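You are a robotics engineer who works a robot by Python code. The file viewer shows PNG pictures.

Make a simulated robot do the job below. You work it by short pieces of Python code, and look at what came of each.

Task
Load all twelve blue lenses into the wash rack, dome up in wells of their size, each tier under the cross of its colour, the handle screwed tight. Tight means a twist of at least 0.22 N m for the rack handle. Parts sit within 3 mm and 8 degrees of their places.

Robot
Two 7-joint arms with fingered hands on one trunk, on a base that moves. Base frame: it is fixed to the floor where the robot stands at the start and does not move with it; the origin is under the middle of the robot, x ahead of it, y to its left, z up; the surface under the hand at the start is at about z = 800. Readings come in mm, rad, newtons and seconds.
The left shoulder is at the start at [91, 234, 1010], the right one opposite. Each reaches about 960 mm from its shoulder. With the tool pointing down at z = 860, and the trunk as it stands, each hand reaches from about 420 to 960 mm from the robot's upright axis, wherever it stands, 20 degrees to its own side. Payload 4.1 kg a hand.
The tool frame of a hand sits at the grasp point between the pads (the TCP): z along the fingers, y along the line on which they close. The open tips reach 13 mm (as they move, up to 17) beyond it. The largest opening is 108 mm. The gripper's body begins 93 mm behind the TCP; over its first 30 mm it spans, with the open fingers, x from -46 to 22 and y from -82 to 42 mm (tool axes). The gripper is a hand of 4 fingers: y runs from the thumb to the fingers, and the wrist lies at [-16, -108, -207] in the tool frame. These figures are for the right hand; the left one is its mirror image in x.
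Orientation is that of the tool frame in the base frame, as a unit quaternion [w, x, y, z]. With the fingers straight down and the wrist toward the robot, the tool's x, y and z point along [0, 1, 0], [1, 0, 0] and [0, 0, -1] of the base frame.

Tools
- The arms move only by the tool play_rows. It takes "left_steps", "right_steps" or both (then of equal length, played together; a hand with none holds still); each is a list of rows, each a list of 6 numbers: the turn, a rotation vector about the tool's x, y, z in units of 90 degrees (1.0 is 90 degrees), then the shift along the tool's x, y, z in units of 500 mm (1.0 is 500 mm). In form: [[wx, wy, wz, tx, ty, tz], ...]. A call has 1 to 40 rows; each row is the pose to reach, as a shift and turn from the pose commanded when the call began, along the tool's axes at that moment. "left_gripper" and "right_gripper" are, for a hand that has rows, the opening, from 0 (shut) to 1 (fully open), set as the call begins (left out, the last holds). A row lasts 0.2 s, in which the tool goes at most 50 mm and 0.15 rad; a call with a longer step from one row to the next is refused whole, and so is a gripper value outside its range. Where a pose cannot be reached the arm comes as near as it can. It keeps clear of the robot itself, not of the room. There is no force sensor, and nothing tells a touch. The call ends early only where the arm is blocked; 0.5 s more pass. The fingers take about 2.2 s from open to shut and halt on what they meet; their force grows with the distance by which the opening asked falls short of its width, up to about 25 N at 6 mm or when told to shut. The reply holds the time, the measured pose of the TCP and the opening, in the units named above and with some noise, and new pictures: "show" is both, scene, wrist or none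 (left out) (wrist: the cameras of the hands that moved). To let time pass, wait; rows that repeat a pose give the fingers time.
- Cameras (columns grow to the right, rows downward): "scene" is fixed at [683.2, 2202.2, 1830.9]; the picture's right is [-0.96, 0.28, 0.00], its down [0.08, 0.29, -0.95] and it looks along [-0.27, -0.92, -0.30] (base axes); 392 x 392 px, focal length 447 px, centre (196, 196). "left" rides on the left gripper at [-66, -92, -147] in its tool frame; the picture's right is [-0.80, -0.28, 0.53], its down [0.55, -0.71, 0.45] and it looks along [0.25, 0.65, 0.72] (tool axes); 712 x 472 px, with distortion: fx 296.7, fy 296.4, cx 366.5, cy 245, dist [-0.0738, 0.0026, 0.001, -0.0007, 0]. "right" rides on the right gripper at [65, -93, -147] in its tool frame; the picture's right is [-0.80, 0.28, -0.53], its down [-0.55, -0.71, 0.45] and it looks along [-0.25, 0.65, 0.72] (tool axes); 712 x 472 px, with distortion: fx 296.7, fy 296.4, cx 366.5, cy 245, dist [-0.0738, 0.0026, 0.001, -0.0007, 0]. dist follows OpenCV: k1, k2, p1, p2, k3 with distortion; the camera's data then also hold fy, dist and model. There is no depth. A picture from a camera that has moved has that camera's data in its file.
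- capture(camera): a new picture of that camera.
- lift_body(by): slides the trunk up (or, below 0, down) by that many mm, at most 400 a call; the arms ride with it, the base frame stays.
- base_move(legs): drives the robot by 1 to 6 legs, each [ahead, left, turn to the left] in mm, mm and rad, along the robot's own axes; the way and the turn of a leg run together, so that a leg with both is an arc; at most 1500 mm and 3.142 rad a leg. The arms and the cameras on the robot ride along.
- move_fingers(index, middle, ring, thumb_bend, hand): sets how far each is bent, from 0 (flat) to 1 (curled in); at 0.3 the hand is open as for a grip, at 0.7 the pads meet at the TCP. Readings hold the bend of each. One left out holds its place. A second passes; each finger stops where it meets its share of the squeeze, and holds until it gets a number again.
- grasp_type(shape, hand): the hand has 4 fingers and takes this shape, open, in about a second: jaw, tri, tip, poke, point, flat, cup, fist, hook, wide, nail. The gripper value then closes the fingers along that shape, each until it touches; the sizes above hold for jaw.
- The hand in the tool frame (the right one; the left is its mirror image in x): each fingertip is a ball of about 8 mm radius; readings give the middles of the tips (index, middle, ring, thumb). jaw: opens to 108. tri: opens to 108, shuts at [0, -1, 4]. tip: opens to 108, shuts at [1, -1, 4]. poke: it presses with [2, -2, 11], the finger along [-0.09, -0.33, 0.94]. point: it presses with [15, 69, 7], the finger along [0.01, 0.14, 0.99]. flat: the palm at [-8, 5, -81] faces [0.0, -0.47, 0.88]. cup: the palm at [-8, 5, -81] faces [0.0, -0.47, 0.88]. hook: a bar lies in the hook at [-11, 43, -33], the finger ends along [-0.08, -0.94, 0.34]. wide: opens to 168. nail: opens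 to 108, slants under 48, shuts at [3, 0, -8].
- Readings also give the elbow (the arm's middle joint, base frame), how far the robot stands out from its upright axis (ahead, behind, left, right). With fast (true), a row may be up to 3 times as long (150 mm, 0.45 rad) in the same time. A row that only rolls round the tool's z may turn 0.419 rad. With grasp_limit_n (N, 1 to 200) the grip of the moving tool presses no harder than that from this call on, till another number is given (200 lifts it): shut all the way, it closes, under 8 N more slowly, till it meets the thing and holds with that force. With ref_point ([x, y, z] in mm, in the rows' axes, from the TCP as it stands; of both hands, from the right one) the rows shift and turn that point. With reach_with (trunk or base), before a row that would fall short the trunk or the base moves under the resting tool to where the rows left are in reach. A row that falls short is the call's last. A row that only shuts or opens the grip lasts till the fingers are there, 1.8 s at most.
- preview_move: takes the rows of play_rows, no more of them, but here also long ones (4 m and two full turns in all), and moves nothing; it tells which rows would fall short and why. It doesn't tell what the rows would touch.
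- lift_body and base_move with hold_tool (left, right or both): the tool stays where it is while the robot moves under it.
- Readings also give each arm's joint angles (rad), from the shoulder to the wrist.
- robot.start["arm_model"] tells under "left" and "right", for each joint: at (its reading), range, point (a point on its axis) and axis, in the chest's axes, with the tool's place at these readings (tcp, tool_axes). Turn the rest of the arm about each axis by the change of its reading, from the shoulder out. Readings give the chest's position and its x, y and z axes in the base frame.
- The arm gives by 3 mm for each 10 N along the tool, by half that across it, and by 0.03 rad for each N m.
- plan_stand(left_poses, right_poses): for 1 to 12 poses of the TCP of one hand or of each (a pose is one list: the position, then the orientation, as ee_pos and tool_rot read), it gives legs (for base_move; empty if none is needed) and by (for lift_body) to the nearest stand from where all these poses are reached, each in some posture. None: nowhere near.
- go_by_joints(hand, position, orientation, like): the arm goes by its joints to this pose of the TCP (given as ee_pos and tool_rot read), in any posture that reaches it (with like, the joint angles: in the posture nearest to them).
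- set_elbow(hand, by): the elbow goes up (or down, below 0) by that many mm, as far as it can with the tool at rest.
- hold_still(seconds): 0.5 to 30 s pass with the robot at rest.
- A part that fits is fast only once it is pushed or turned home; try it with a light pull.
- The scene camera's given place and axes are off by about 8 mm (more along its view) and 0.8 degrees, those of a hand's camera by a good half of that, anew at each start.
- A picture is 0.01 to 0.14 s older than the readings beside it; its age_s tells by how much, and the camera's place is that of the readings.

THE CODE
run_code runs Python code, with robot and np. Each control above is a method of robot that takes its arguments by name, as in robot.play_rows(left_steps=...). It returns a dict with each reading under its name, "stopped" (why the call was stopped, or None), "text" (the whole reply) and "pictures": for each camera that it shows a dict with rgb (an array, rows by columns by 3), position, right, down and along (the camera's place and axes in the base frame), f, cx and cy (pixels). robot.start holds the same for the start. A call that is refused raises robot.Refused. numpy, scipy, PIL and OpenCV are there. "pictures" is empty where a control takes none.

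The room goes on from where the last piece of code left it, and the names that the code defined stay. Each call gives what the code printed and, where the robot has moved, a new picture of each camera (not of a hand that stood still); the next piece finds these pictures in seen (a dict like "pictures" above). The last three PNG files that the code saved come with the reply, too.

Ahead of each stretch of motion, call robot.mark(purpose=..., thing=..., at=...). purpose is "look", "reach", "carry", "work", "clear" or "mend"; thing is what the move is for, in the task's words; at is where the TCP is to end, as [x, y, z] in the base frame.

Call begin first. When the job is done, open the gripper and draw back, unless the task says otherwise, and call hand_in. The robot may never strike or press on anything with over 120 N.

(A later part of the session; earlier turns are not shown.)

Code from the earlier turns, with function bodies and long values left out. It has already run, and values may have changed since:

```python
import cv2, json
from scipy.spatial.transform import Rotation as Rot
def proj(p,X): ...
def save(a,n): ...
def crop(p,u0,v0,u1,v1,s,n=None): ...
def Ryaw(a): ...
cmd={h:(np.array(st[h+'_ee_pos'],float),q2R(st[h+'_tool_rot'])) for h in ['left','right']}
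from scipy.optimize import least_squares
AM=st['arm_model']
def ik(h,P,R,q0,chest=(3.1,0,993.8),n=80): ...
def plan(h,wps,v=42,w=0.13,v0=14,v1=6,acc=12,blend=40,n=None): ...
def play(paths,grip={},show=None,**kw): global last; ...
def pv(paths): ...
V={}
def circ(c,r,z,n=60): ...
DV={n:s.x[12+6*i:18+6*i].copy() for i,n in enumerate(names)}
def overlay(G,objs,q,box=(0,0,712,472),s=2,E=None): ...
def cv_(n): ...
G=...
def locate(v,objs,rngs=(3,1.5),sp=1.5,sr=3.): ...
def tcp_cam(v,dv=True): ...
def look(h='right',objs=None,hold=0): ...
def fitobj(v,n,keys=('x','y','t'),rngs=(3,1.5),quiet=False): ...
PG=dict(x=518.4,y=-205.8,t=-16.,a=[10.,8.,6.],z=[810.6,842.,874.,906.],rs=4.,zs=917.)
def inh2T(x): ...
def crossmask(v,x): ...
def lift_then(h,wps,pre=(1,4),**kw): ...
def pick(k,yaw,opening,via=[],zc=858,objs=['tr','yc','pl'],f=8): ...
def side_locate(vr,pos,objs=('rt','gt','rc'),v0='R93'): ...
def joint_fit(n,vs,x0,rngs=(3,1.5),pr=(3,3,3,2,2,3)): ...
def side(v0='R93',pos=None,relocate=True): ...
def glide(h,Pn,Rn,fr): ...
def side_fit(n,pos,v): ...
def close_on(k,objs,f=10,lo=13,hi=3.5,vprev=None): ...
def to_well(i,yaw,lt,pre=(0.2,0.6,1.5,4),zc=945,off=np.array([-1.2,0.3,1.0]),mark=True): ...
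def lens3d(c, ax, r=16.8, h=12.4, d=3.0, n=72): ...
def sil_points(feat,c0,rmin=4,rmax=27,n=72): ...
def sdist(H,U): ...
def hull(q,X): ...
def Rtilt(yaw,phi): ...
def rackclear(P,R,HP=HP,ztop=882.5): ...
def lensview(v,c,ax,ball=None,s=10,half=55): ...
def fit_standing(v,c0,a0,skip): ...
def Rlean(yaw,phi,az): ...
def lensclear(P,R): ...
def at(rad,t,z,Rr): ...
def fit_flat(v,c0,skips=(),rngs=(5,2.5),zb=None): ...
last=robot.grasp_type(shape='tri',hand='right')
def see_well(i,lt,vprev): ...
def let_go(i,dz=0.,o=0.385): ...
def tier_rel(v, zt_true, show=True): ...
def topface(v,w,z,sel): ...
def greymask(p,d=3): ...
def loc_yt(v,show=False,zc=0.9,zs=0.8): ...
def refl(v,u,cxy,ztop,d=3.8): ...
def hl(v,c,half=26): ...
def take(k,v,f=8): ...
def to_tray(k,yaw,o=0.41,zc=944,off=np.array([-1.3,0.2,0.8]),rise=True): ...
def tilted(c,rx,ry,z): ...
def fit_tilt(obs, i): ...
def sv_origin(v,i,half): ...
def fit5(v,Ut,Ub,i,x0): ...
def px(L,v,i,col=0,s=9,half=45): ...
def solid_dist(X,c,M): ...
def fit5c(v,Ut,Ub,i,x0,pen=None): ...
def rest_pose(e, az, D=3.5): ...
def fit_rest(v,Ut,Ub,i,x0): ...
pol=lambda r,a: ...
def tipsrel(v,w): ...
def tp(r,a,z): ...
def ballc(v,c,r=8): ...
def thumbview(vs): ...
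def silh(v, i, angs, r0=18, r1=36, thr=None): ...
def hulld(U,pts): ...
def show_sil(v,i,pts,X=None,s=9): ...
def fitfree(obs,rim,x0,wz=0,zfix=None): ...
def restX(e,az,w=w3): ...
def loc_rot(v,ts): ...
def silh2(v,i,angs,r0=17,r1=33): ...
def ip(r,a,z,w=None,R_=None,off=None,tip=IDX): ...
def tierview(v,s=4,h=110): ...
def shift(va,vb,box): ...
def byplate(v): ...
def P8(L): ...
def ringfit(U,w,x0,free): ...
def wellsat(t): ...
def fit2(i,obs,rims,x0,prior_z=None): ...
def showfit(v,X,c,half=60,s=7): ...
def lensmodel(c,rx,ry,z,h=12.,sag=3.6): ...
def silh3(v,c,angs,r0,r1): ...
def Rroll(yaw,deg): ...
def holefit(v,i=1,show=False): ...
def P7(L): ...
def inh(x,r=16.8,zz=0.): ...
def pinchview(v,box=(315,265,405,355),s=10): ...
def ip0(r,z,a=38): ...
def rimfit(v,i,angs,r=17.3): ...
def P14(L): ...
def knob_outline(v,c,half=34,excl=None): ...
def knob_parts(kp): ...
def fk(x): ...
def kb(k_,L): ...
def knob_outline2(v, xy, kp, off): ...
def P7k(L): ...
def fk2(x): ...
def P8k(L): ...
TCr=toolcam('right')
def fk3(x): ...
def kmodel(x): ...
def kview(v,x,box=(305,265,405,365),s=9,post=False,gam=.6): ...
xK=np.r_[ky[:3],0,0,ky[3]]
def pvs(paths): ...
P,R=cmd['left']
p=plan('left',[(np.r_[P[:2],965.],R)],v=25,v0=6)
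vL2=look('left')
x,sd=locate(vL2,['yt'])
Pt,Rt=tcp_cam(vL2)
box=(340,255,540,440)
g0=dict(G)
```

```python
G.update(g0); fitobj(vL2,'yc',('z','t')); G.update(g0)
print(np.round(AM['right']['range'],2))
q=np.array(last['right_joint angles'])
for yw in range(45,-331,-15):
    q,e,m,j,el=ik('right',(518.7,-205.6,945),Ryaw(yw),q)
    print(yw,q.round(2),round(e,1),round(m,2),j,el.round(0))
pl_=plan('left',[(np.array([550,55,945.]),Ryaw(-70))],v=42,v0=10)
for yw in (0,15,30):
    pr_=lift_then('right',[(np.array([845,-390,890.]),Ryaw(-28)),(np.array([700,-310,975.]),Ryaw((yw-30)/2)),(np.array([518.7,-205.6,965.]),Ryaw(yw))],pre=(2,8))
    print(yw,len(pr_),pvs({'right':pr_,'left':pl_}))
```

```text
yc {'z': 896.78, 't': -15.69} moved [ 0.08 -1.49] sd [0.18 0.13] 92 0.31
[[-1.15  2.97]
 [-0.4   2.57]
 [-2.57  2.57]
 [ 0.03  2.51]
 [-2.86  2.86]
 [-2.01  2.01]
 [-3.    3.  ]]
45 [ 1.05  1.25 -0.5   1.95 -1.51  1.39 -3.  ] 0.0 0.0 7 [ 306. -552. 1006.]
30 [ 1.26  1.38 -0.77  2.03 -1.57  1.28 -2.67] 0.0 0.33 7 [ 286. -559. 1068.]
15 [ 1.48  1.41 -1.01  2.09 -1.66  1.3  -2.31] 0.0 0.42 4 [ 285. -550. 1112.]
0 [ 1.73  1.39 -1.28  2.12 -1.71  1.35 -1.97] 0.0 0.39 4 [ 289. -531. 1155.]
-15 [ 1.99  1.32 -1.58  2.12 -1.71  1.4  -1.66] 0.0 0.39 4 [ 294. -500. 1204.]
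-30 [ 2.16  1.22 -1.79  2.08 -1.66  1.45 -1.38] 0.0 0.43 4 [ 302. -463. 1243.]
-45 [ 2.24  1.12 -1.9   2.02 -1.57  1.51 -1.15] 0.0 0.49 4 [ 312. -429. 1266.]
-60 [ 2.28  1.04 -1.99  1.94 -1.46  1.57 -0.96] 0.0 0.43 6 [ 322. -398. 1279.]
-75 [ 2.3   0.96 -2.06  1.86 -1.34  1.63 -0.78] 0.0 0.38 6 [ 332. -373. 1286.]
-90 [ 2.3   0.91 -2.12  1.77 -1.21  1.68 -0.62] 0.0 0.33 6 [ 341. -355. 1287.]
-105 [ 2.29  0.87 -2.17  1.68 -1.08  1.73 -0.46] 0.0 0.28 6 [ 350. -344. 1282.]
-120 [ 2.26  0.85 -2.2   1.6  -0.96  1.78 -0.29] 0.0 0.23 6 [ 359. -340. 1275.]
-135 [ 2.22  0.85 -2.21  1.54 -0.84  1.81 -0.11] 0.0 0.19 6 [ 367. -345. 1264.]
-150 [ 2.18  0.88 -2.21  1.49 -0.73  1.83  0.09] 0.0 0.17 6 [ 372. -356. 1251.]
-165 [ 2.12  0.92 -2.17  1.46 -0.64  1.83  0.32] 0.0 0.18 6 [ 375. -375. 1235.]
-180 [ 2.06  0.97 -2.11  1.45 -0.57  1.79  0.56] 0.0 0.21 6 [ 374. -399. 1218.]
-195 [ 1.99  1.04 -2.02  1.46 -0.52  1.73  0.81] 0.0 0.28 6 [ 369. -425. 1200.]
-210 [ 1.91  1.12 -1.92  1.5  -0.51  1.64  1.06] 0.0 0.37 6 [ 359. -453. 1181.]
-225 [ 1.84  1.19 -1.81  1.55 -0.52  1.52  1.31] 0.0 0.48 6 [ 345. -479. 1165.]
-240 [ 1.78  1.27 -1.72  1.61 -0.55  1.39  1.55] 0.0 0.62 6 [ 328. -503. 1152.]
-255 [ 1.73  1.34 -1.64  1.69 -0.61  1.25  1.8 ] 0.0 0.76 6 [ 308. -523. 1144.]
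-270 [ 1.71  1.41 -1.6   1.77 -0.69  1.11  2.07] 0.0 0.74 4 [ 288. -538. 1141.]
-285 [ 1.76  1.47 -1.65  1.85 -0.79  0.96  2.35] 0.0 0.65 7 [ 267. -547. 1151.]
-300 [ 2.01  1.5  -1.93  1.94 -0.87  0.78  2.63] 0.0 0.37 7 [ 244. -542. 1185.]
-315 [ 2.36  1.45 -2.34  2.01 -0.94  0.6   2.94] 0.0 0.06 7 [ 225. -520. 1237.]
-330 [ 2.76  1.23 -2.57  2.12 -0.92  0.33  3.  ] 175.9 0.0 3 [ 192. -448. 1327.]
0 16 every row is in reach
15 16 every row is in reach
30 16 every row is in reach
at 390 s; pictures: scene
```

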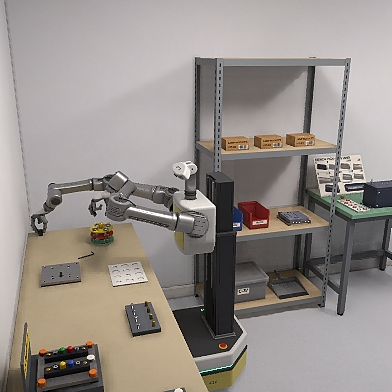

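```python
G['yc_t']=-15.7
Rk=Ryaw(15); Pk=np.array([PG['x'],PG['y'],958.])-Rk@np.array([xK[0],xK[1],0])-np.array([0,0.8,0])
pl_=plan('left',[(np.array([550,55,945.]),Ryaw(-70))],v=40,v0=10)
pr_=lift_then('right',[(np.array([845,-390,890.]),Ryaw(-28)),(np.array([700,-310,975.]),Ryaw(-8)),(Pk+[25,-14,14],Ryaw(13)),(Pk,Rk)],pre=(2,8),v=36)
robot.mark(purpose='carry',thing='rack handle',at=[float(a) for a in Pk])
if pv({'right':pr_,'left':pl_}): play({'right':pr_,'left':pl_})
vH=look('right'); vHL=look('left')
print(last['right_grip_width'],last["right joints allow a turn about the tool's z of"])
save(crop(V[vH],250,200,470,420,5),'a.png')
```

```text
17 rows OK
right t 394.6 pos [ 518.3 -207.4  959.3] yaw 15.1 err [-0.7  0.4  1.3] rot(mrad) [-2.  1.  2.] grip 30.7 tri q [ 1.93  1.49 -1.54  2.1  -1.55  1.09 -2.32]
left t 394.6 pos [548.6  53.8 947.6] yaw -69.9 err [-1.4 -1.2  2.6] rot(mrad) [-2. -2.  3.] grip 45.0 tri q [ 1.41  1.02 -0.88  2.15  1.68 -1.2   0.26]
{"left joints allow a turn about the tool's z of": [3.142, -3.491], "right joints allow a turn about the tool's z of": [5.76, -0.349]}
30.7 [5.76, -0.349]
at 395 s; pictures: scene, right, left, a.png
```

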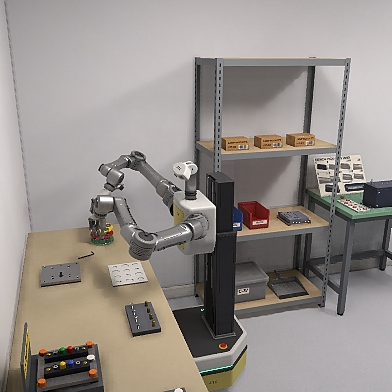

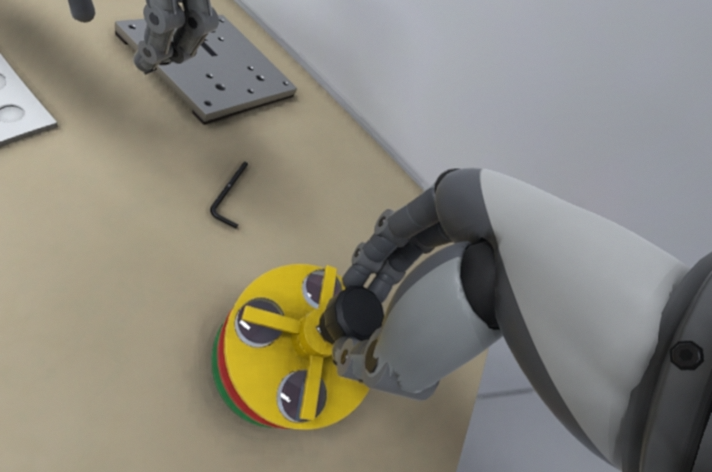

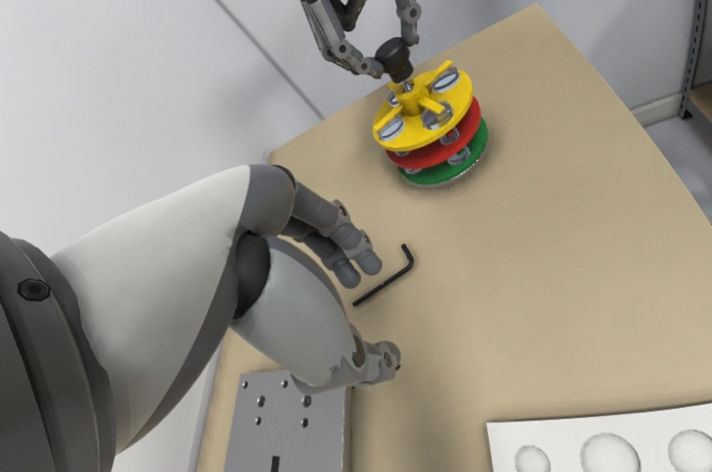

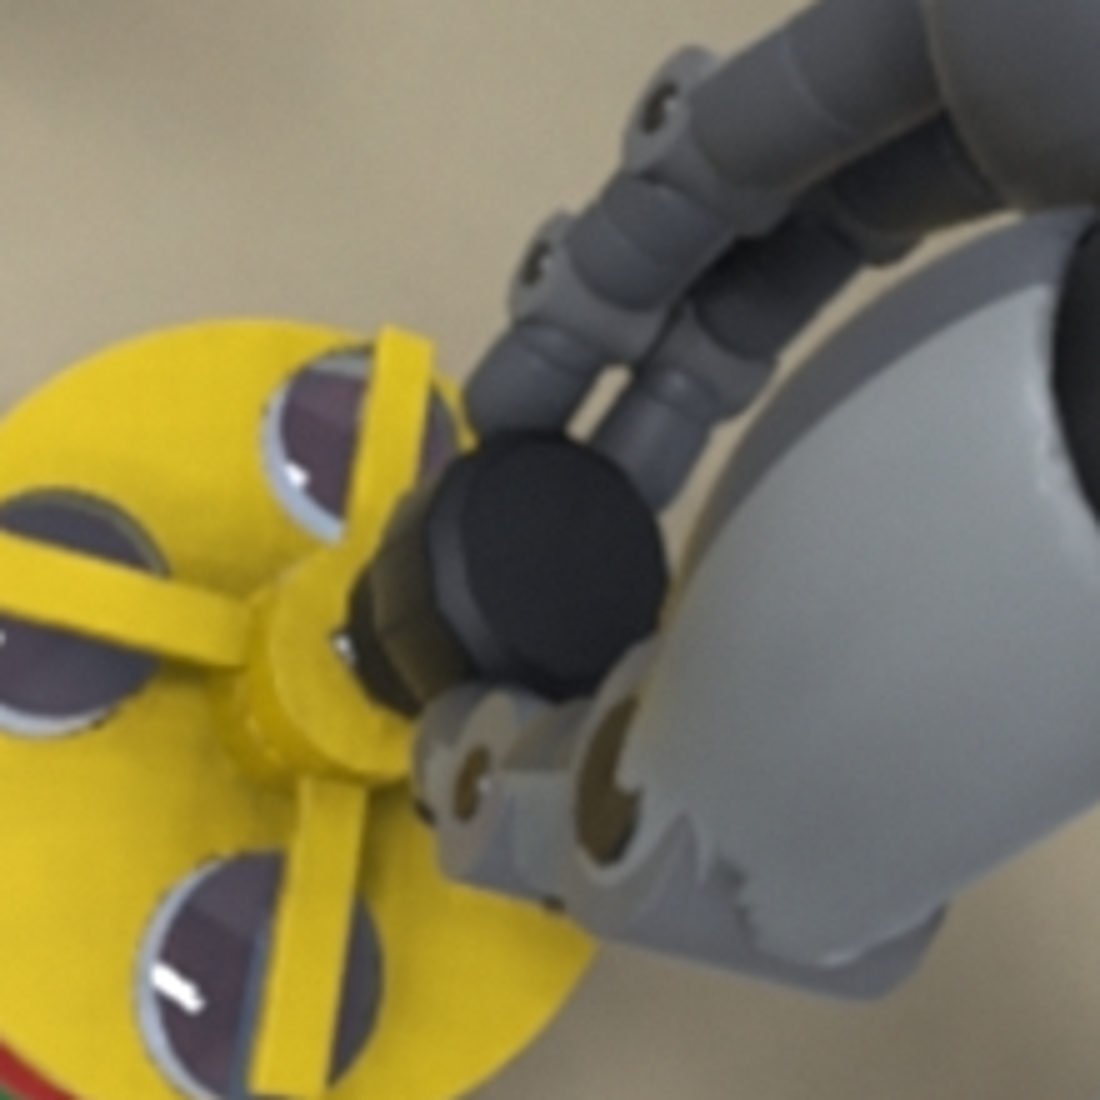

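```python
print(last['right_fingertips'])
m=np.zeros((472,712),np.uint8)
cv2.fillPoly(m,[np.array([(316,322),(338,292),(341,272),(380,205),(440,160),(712,160),(712,472),(440,402),(330,378),(330,345)])],1)
V[vH]['mask']=m
x,sd=locate(vH,['yt','yc']); V[vH]['Pt'],V[vH]['Rt']=tcp_cam(vH); print(x.round(2),sd.round(2),V[vH]['Pt']-cmd['right'][0],Rot.from_matrix(V[vH]['Rt']@cmd['right'][1].T).as_rotvec()*1e3)
x,sd=locate(vHL,['yt','yc','pl']); print(x.round(2),sd.round(2),tcp_cam(vHL)[0]-cmd['left'][0])
save(kview(vH,xK,box=(300,270,400,370),s=10,post=[(3.4,917.5),(17.3,908.4)]),'a.png')
def kside(vl,vr,x,box=(360,25,480,145),s=9,gam=.6,Pt=None,Rt=None):
    im=crop(V[vl],*box,s).astype(float); im=(255*(im/255)**gam).astype(np.uint8)
    Pt=V[vr]['Pt'] if Pt is None else Pt; Rt=V[vr]['Rt'] if Rt is None else Rt
    L=[(proj(cv_(vl),Pt+X@Rt.T),c) for X,c in zip(kmodel(x),((255,0,0),(0,0,255),(0,255,0),(255,0,255)))]
    L+=[(proj(cv_(vl),circ((PG['x'],PG['y']),r_,z_,36)),(0,255,255)) for r_,z_ in [(3.4,917.5),(17.3,908.4)]]
    for U_,c in L:
        for u in (U_-box[:2]+.5)*s-.5: cv2.circle(im,tuple(np.round(u*16).astype(int)),24,c,-1,cv2.LINE_AA,4)
    return im
save(kside(vHL,vH,xK),'b.png')
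save(overlay(G,['yt','yc'],cv_(vH),(200,250,400,440),6),'c.png')
```

```text
[[10.2, 20.5, 4.1], [-9.0, 21.0, 4.5], [-28.0, -4.6, -71.6], [-0.2, -24.6, 1.9]]
[ 0.71  0.34 -1.5  -0.87 -1.6   0.04] [0.17 0.18 0.19 2.26 2.28 1.93] [-0.35999324  0.77443019 -0.93457876] [-1.8765563   0.49313504  1.85351449]
[-1.28  0.9   0.27  2.95 -2.28 -0.4 ] [0.2  0.25 0.22 1.06 0.97 0.72] [-2.32815284 -1.15225195  0.84113648]
at 395 s; pictures: a.png, b.png, c.png
```

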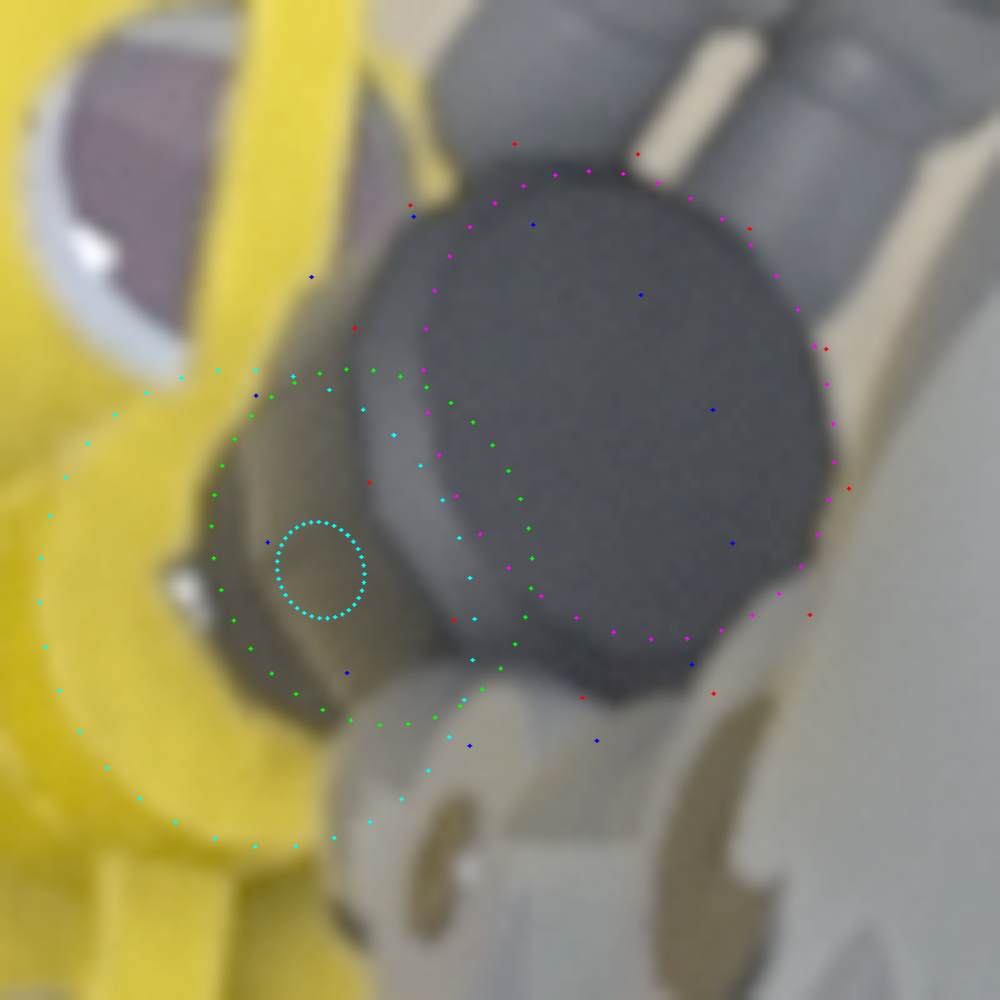

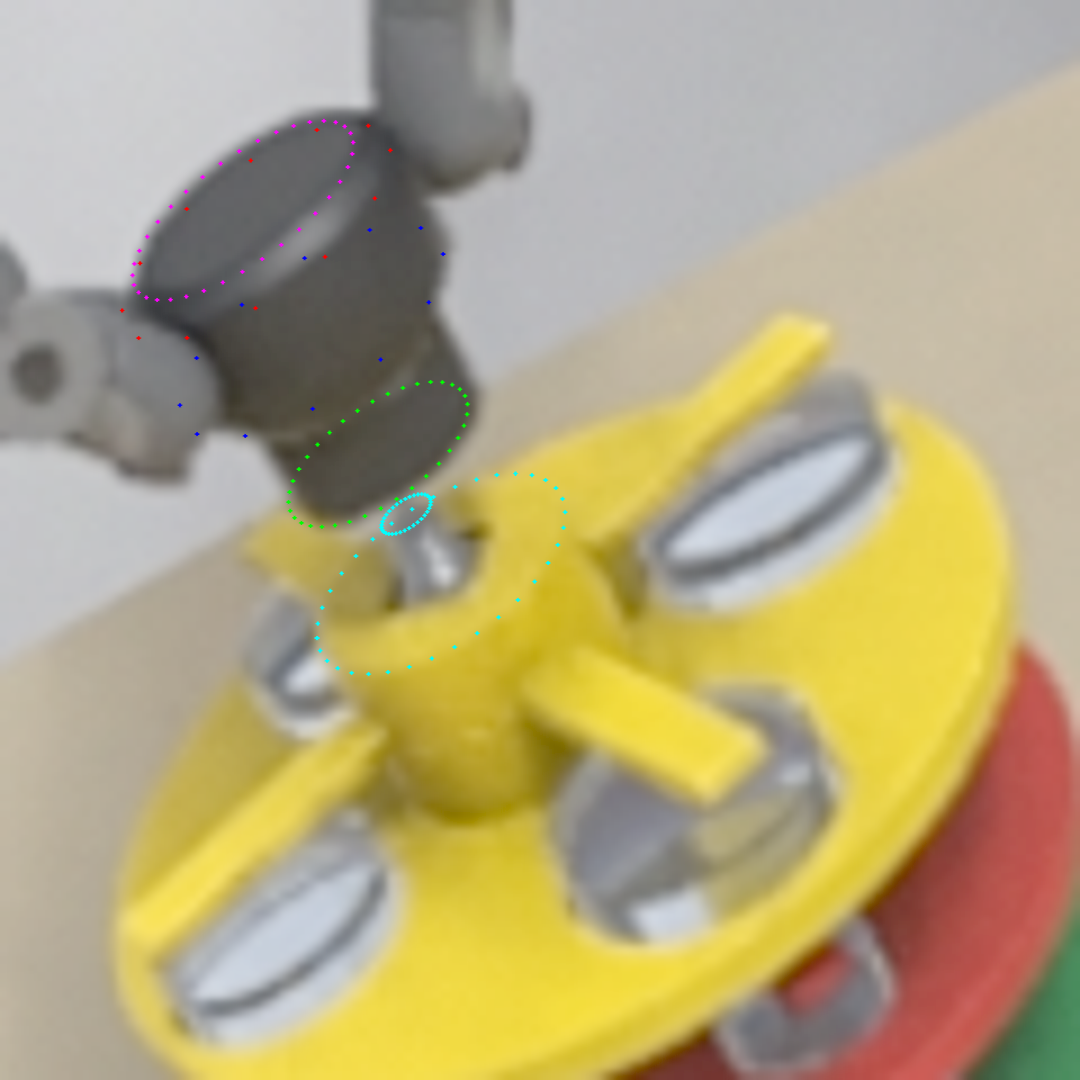

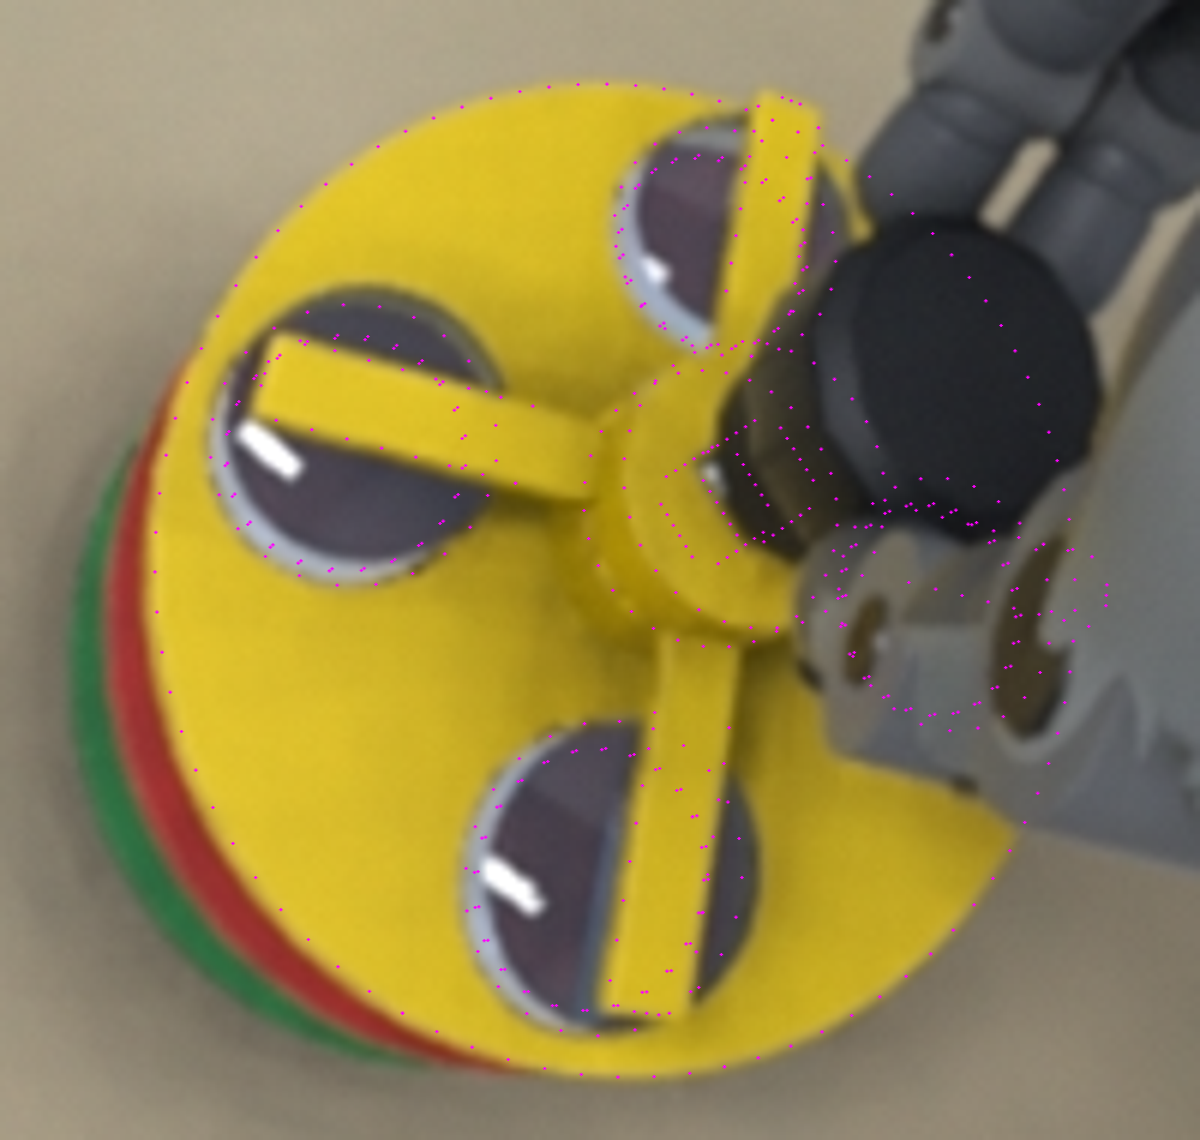

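```python
print([k for k in V if k[1:].isdigit() and int(k[1:])>=186])
def g_(im,gam=.55): return (255*(im/255.)**gam).astype(np.uint8)
def grid(im,box,s,step=5):
    im=im.copy()
    for u in range(int(np.ceil(box[0]/step))*step,box[2],step):
        x=int((u-box[0]+.5)*s); cv2.line(im,(x,0),(x,8),(255,0,0),1)
        if u%10==0: cv2.putText(im,str(u),(x-14,22),0,.45,(255,0,0),1)
    for v in range(int(np.ceil(box[1]/step))*step,box[3],step):
        y=int((v-box[1]+.5)*s); cv2.line(im,(0,y),(8,y),(255,0,0),1)
        if v%10==0: cv2.putText(im,str(v),(10,y+5),0,.45,(255,0,0),1)
    return im
def avg(h,n=8):
    return np.mean([robot.capture(camera=h)['pictures'][h]['rgb'].astype(float) for i in range(n)],0)
b1=(305,275,395,355); b2=(365,30,435,100)
save(grid(g_(crop(V[vH],*b1,12)),b1,12),'a.png'); save(grid(g_(crop(V[vHL],*b2,14)),b2,14),'b.png')
```

```text
['L186', 'L187', 'R188', 'L189', 'R190', 'L191', 'R192', 'L193', 'L194', 'L195', 'L196', 'R197', 'L198']
at 395 s; pictures: a.png, b.png
```

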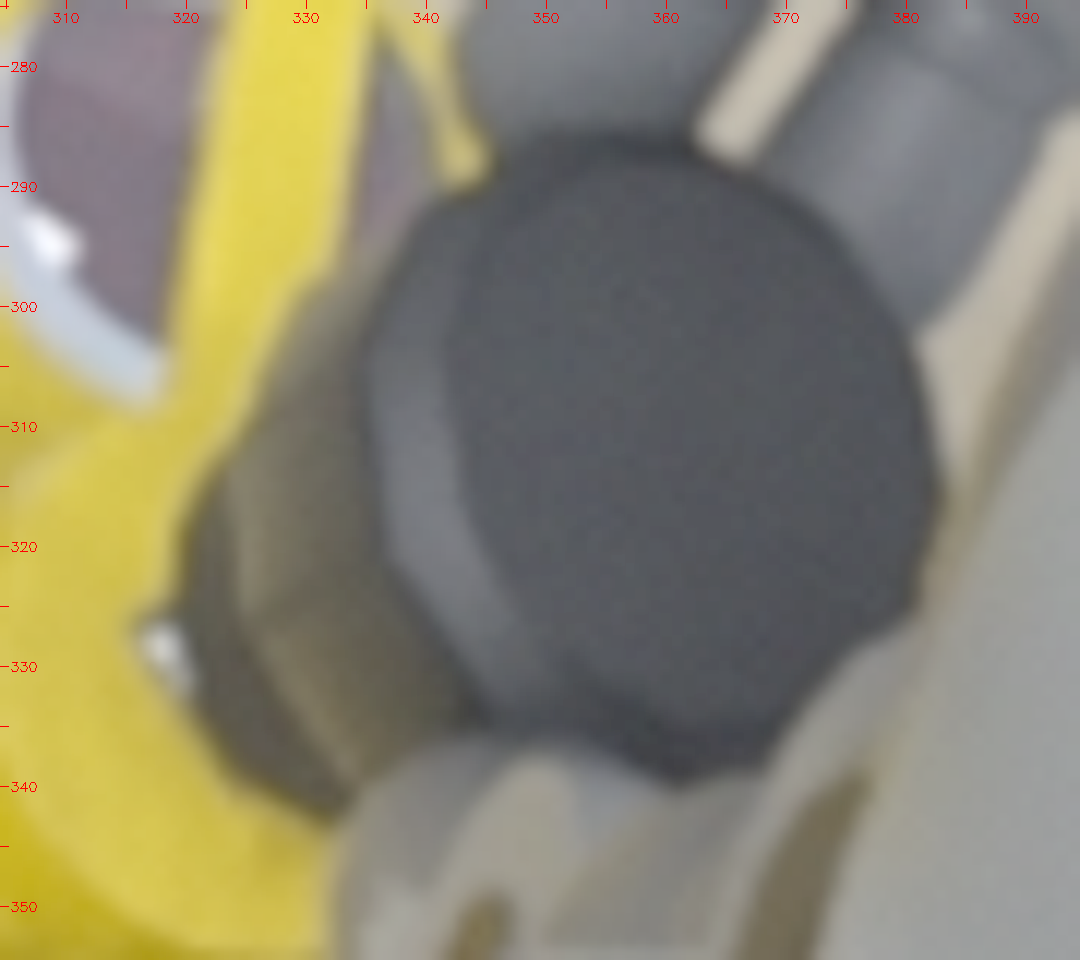

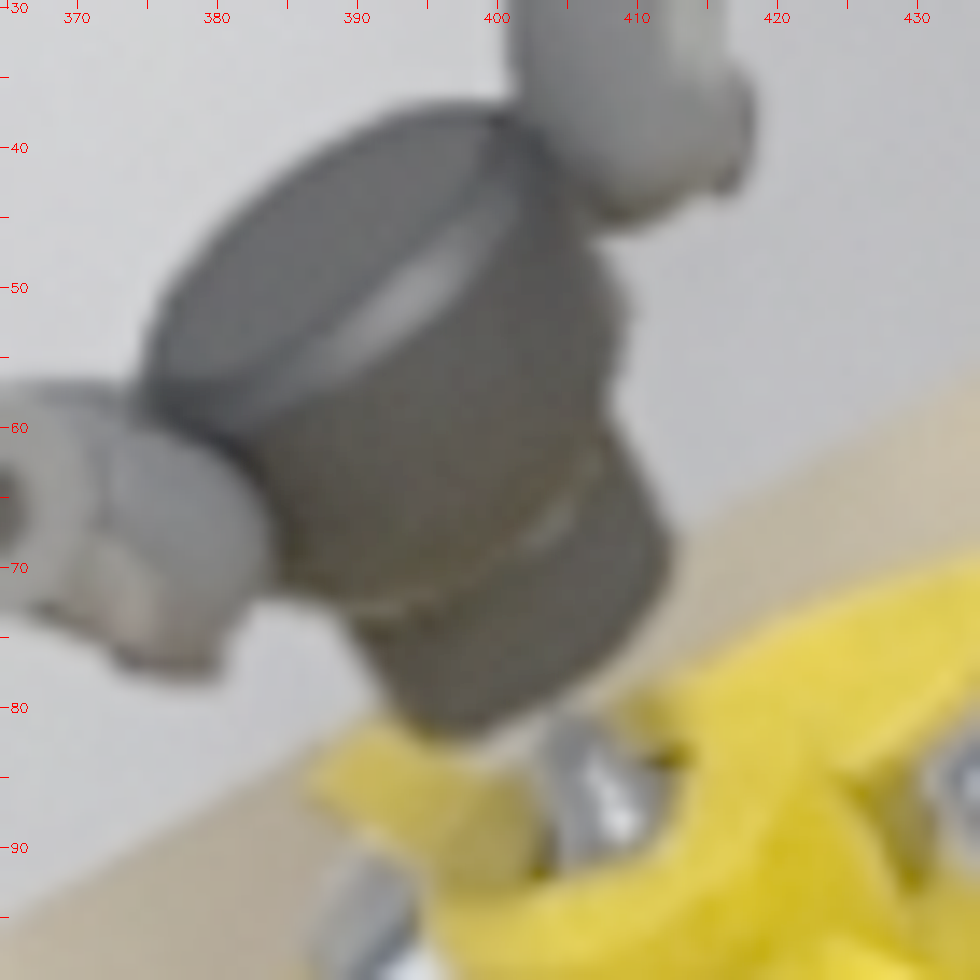

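```python
def uz(pts,box,s): return (np.array(pts,float)+.5)/s-.5+box[:2]
Rs=uz([(215,458),(180,520),(173,570),(228,778),(280,808),(325,828)],b1,12)
Rh=uz([(243,420),(265,365),(298,298),(425,207),(560,130),(640,135),(700,152),(745,170),(840,235),(915,335),(935,420),(945,495),(920,600),(690,785),(640,770),(225,480),(232,560),(245,630),(290,705),(345,780)],b1,12)
R3=uz([(425,207),(365,330),(372,440),(385,560),(440,650),(478,715)],b1,12)
R4=uz([(445,345),(455,440),(465,520),(510,600),(555,665)],b1,12)
Lh=uz([(142,370),(165,295),(220,230),(300,165),(400,108),(460,100),(505,108),(600,255),(625,305),(615,370),(300,598),(400,612),(480,572),(550,525)],b2,14)
Ls=uz([(625,450),(650,495),(672,550),(655,610),(610,655),(560,690),(500,722),(450,743),(410,730),(380,690),(350,640)],b2,14)
def km2(x,s):
    M=Rot.from_rotvec(np.radians([x[3],x[4],0])).as_matrix()
    def ring(rr,h,n): a=np.radians(x[5]+360/n*np.arange(n)); return x[:3]+np.c_[rr*np.cos(a),rr*np.sin(a),0*a-h]@M.T
    r1,r2,r3,h2,h3,h4=s
    return dict(r3=ring(r2,h3,12),r2=ring(r2,h2,12),r4=ring(r3,h4,12),r1=ring(r3,h2-(h4-h3),12),b=ring(r1,0,24),bt=ring(r1,h2,24))
s0=np.array([12.2,17.5,14.3,16,30.9,33.8])
def kres(x,s,dL):
    m=km2(x,s); head=np.vstack([m['r3'],m['r2'],m['r4'],m['r1']]); sh=np.vstack([m['b'],m['bt']])
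    W=lambda X:V[vH]['Pt']+X@V[vH]['Rt'].T
    pL=lambda X:proj(cv_(vHL),W(X))+dL
    return np.r_[hulld(proj(TCr,sh),Rs),hulld(proj(TCr,head),Rh),hulld(proj(TCr,m['r3']),R3),hulld(proj(TCr,m['r4']),R4),hulld(pL(head),Lh),hulld(pL(sh),Ls)]
best=None
for a0 in (30,37,44,51):
    f=lambda z:np.r_[kres(z[:6],z[6:12],z[12:])/.35,(z[6:12]-s0)/np.r_[.7,.7,.7,3,1,1],z[12:]/.25]
    s_=least_squares(f,np.r_[xK[:5],a0,s0,0,0],loss='soft_l1')
    print(s_.x.round(2),round(s_.cost,1))
    if best is None or s_.cost<best.cost: best=s_
print(np.sqrt(np.diag(np.linalg.inv(best.jac.T@best.jac))).round(2)); print(kres(best.x[:6],best.x[6:12],best.x[12:]).round(1))
xK2=best.x[:6]; sK=best.x[6:12]
Mk=Rot.from_rotvec(np.radians([xK2[3],xK2[4],0])).as_matrix()
print('bottom world',V[vH]['Pt']+V[vH]['Rt']@xK2[:3],'axis',V[vH]['Rt']@Mk@[0,0,-1])
```

```text
[ 1.990e+00 -1.270e+00  3.041e+01 -2.300e-01  1.100e-01  4.461e+01
  1.264e+01  1.719e+01  1.434e+01  1.595e+01  3.119e+01  3.413e+01
 -1.000e-02  6.000e-02] 57.2
[ 1.960e+00 -1.270e+00  3.039e+01 -2.500e-01  0.000e+00  4.452e+01
  1.265e+01  1.717e+01  1.431e+01  1.594e+01  3.121e+01  3.414e+01
 -1.000e-02  7.000e-02] 57.2
[ 1.990e+00 -1.280e+00  3.041e+01 -2.100e-01  1.400e-01  4.464e+01
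  1.263e+01  1.719e+01  1.435e+01  1.596e+01  3.119e+01  3.413e+01
 -2.000e-02  7.000e-02] 57.2
[ 1.990e+00 -1.280e+00  3.041e+01 -2.100e-01  1.400e-01  4.464e+01
  1.263e+01  1.719e+01  1.435e+01  1.596e+01  3.119e+01  3.413e+01
 -2.000e-02  7.000e-02] 57.2
[0.27 0.28 0.43 0.67 0.67 1.61 0.22 0.18 0.28 0.43 0.39 0.35 0.16 0.26]
[-0.1  0.3  0.   1.7  0.8  0.6 -0.6 -0.5 -0.   0.   0.3  0.2 -0.4  0.4
  0.7  1.3  0.7  0.3 -0.7 -3.  -5.6 -0.   0.1 -0.2  0.1 -0.1  0.   0.4
 -0.5  0.2  0.4  0.7 -0.1 -0.5 -0.2  0.3  0.8 -0.  -0.1 -0.4 -0.4 -0.
  0.   0.  -0.2 -0.2 -1.  -1.   0.5  0.3  0.6 -0.3 -0.2 -0.3  0.1 -0.3
 -0.4 -0.4  0.2 -0.4 -0.4 -0.3]
bottom world [ 516.88514408 -205.5185912   926.65833618] axis [-0.00279815 -0.00104614  0.99999554]
at 395 s; pictures: none, as the robot has not moved
```

```python
Rs0,Rh0=Rs.copy(),Rh.copy()
Rh=np.delete(Rh0,[12,13,14],0)
for keep in ([0,1,2,3,4,5],[0,1,2]):
    Rs=Rs0[keep]
    s_=least_squares(f,best.x,loss='soft_l1'); z=s_.x
    Mk=Rot.from_rotvec(np.radians([z[3],z[4],0])).as_matrix()
    print(np.round(z,2).tolist(),round(s_.cost,1),'bottom',(V[vH]['Pt']+V[vH]['Rt']@z[:3]).round(2),(V[vH]['Rt']@Mk@[0,0,-1]).round(3))
xK2=z[:6]; sK=z[6:12]
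def kv2(v,x,box,s,Pt=None,Rt=None,gam=.55):
    im=g_(crop(V[v],*box,s),gam); m=km2(x,sK)
    pr=(lambda X:proj(TCr,X)) if V[v]['hand']=='right' else (lambda X:proj(cv_(v),Pt+X@Rt.T))
    for k,c in (('r3',(255,0,0)),('r2',(0,0,255)),('r4',(255,0,255)),('b',(0,255,0))):
        U_=(pr(m[k])-box[:2]+.5)*s-.5; cv2.polylines(im,[np.round(U_*16).astype(np.int32)],True,c,1,cv2.LINE_AA,4)
    for r_,z_ in [(3.9,917.5),(3.9,908.4),(17.3,908.4)]:
        U_=(proj(cv_(v),circ((PG['x'],PG['y']),r_,z_,36))-box[:2]+.5)*s-.5; cv2.polylines(im,[np.round(U_*16).astype(np.int32)],True,(0,255,255),1,cv2.LINE_AA,4)
    return im
save(kv2(vH,xK2,(295,275,395,365),11),'a.png'); save(kv2(vHL,xK2,(365,30,445,115),12,V[vH]['Pt'],V[vH]['Rt']),'b.png')
```

```text
[2.02, -1.59, 30.79, 0.77, 1.62, 46.55, 12.54, 17.69, 15.05, 16.34, 30.64, 34.02, -0.14, 0.08] 27.3 bottom [ 516.57 -205.57  926.28] [ 0.021 -0.022  1.   ]
[2.35, -1.13, 30.44, -0.24, 1.8, 45.69, 12.34, 17.52, 14.95, 16.09, 30.56, 34.02, 0.1, 0.07] 21.2 bottom [ 516.93 -205.13  926.62] [ 0.005 -0.03   1.   ]
at 395 s; pictures: a.png, b.png
```

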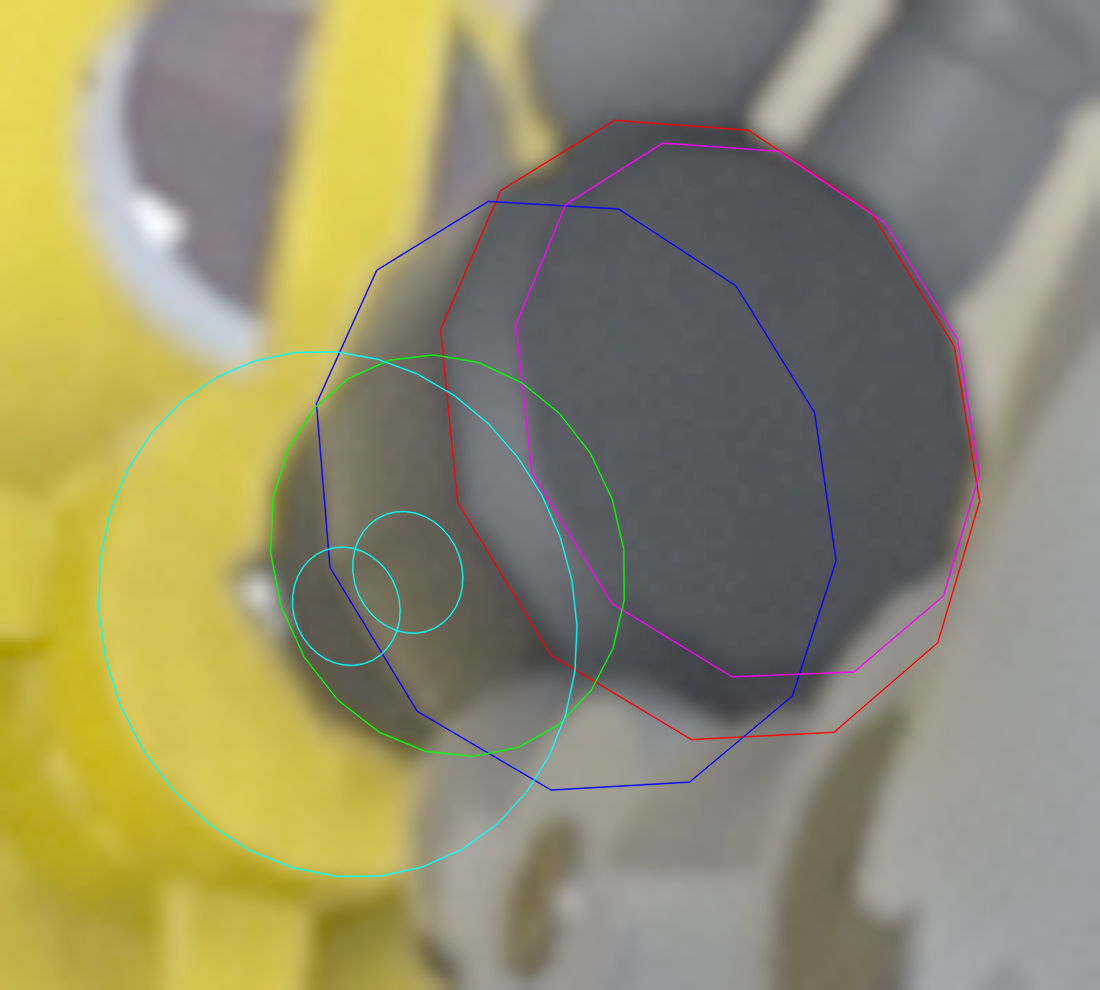

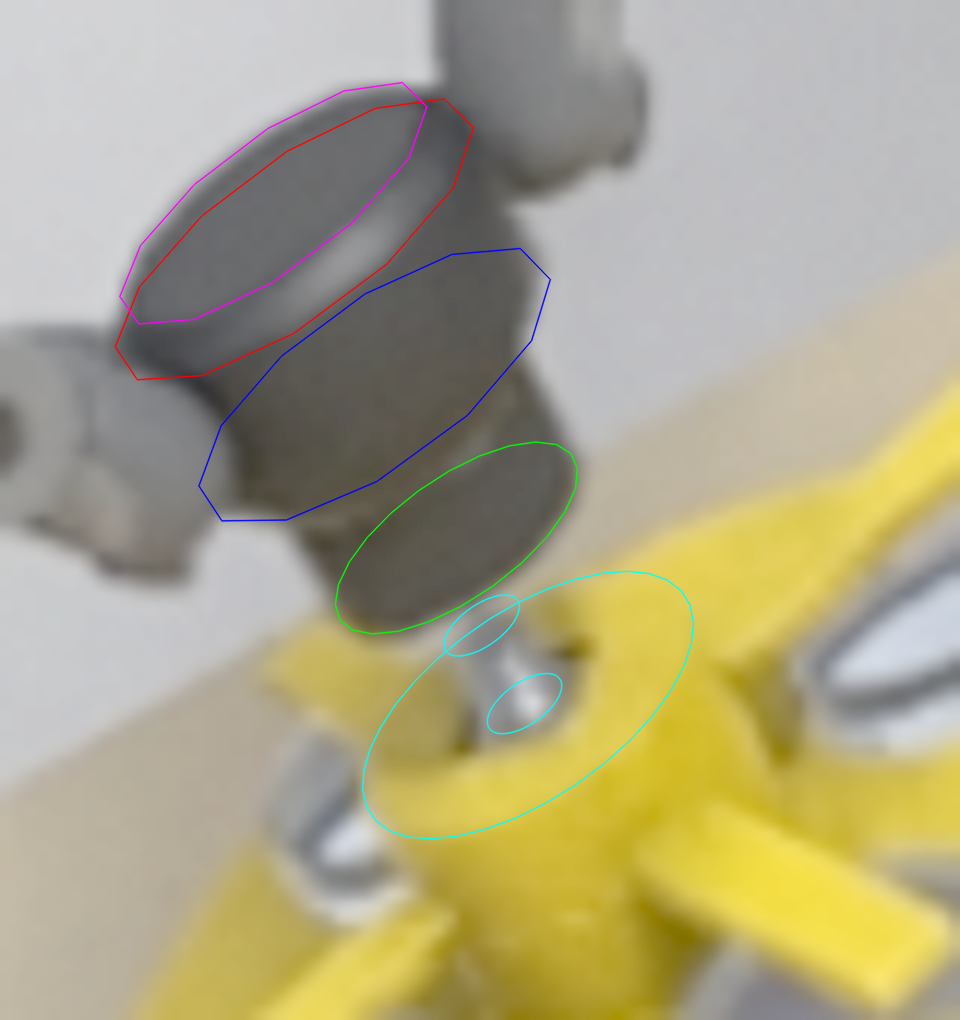

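```python
xK3=np.array([2.2,-1.3,30.5,0.1,1.2,45.8])
P,R=cmd['right']
P1=P+[2.0,-0.3,-7.0]
robot.mark(purpose='carry',thing='rack handle',at=[float(a) for a in P1])
play({'right':[(P+[1.5,-0.2,-3],R),(P+[2,-.3,-6],R),(P1,R)]})
def lookK(show=True,left=True):
    global vH,vHL
    vp,vlp=vH,vHL
    vH=look('right'); V[vH]['mask']=m
    DV[vH]=np.zeros(6)
    x,sd=locate(vH,['yt','yc'],rngs=(4,2.5,1.5)); p=V[vH]; p['Pt'],p['Rt']=tcp_cam(vH)
    print(vH,'true',p['Pt'].round(1),'-cmd',(p['Pt']-cmd['right'][0]).round(1),(Rot.from_matrix(p['Rt']@cmd['right'][1].T).as_rotvec()*1e3).round(1),'knob bottom',(p['Pt']+p['Rt']@xK3[:3]-[PG['x'],PG['y'],0]).round(1),'grip',last['right_grip_width'])
    vHL=look('left'); 
    for k in ('position','right','down','along'): V[vHL][k]=V[vlp][k]
    DV[vHL]=DV[vlp].copy()
    print('left rack shift',shift('L198',vHL,(375,120,490,190)),'plate',shift('L198',vHL,(235,385,350,470)))
    if show:
        a=kv2(vH,xK3,(295,275,395,365),9); b=kv2(vHL,xK3,(365,30,455,120),9,p['Pt'],p['Rt']); save(np.hstack([a,b]),'a.png')
lookK()
```

```text
right t 395.7 pos [ 518.2 -207.5  953.4] yaw 15.1 err [-2.8  0.6  2.4] rot(mrad) [-1. -2.  2.] grip 30.2 tri q [ 1.92  1.49 -1.54  2.1  -1.56  1.08 -2.32]
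{"right joints allow a turn about the tool's z of": [5.76, -0.349]}
R199 true [ 520.4 -208.1  951.2] -cmd [-0.6  0.1  0.2] [-1.4 -1.9  2.4] knob bottom [-1.000e-01 -7.000e-01  9.207e+02] grip 30.2
left rack shift [-0.09  0.04] plate [-0.01 -0.  ]
at 396 s; pictures: scene, right, a.png
```

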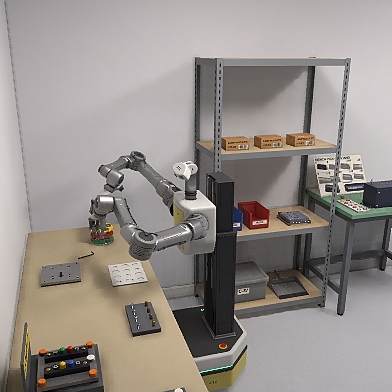

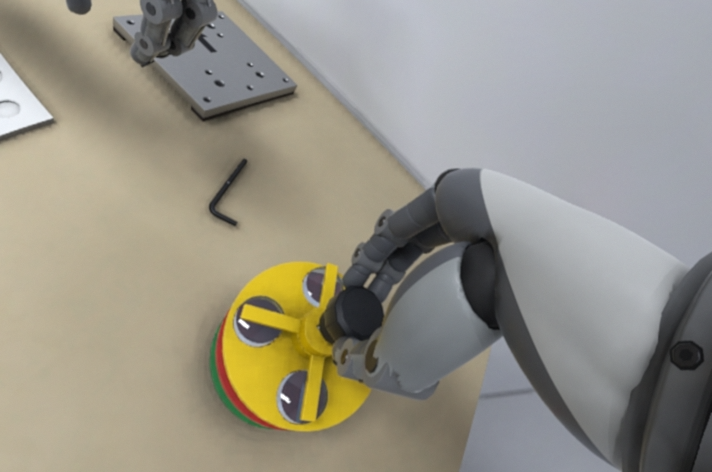

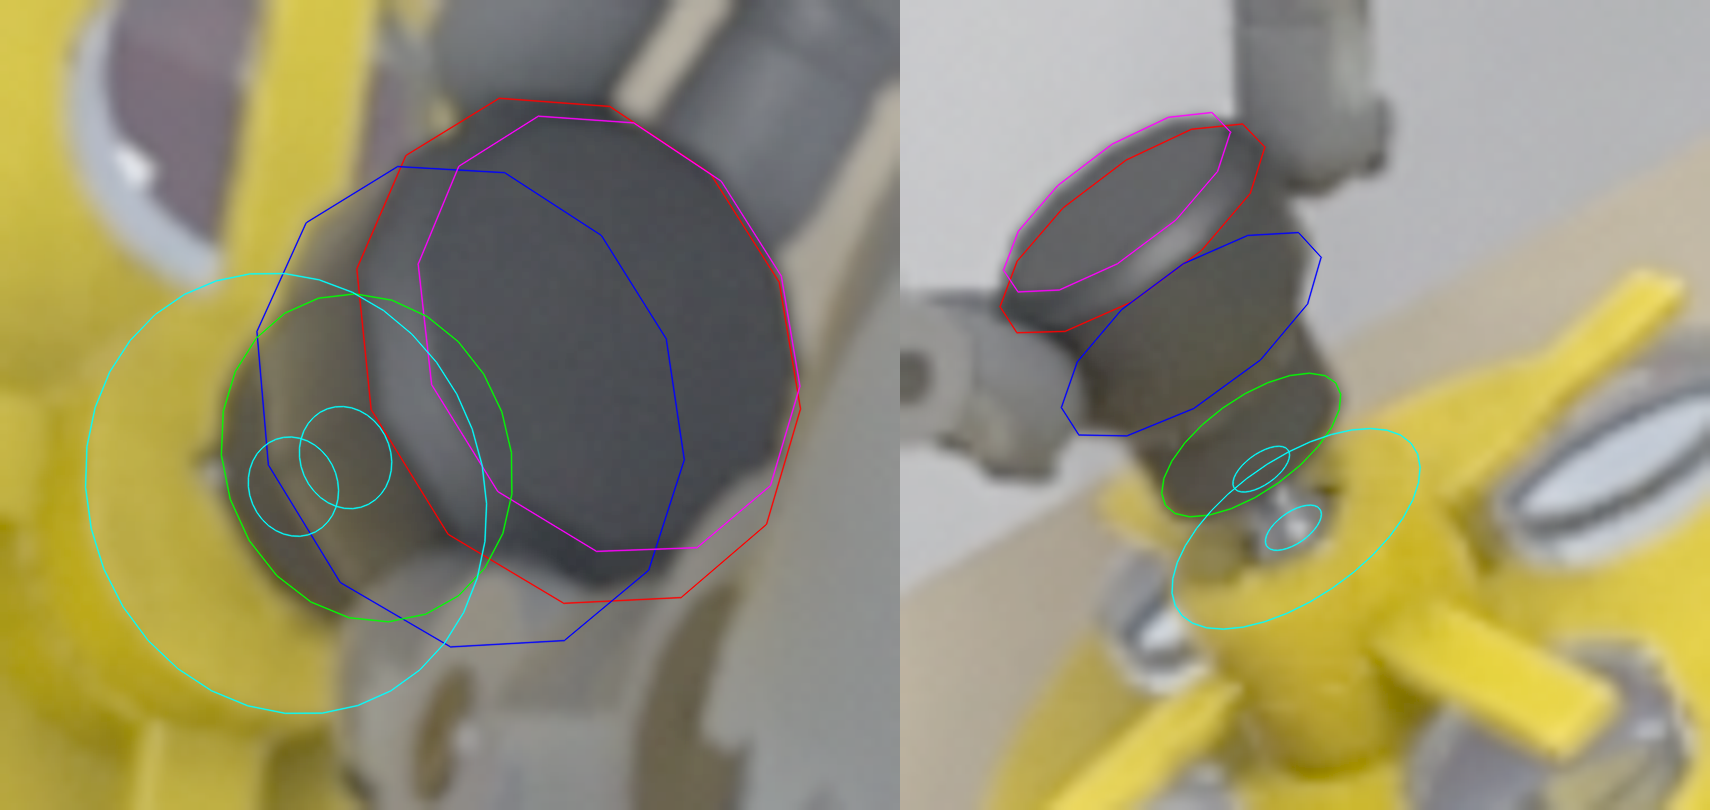

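```python
np.set_printoptions(suppress=True)
P,R=cmd['right']
P1=P+[0.1,0.8,-6.0]
robot.mark(purpose='carry',thing='rack handle',at=[float(a) for a in P1])
play({'right':[(P+[0.1,0.8,-1.5],R),(P+[0.1,.8,-3],R),(P+[0.1,.8,-4.5],R),(P1,R)]})
lookK()
```

```text
right t 397.0 pos [ 519.8 -207.2  946.3] yaw 15.1 err [-1.3  0.1  1.3] rot(mrad) [-1. -2.  2.] grip 30.1 tri q [ 1.93  1.48 -1.58  2.1  -1.57  1.06 -2.31]
{"right joints allow a turn about the tool's z of": [5.76, -0.349]}
R201 true [ 520.9 -206.5  945. ] -cmd [-0.2  0.8 -0. ] [-2.   0.5  2.7] knob bottom [  0.4   0.8 914.5] grip 30.1
left rack shift [-0.13  0.11] plate [-0.01 -0.16]
at 397 s; pictures: scene, right, a.png
```

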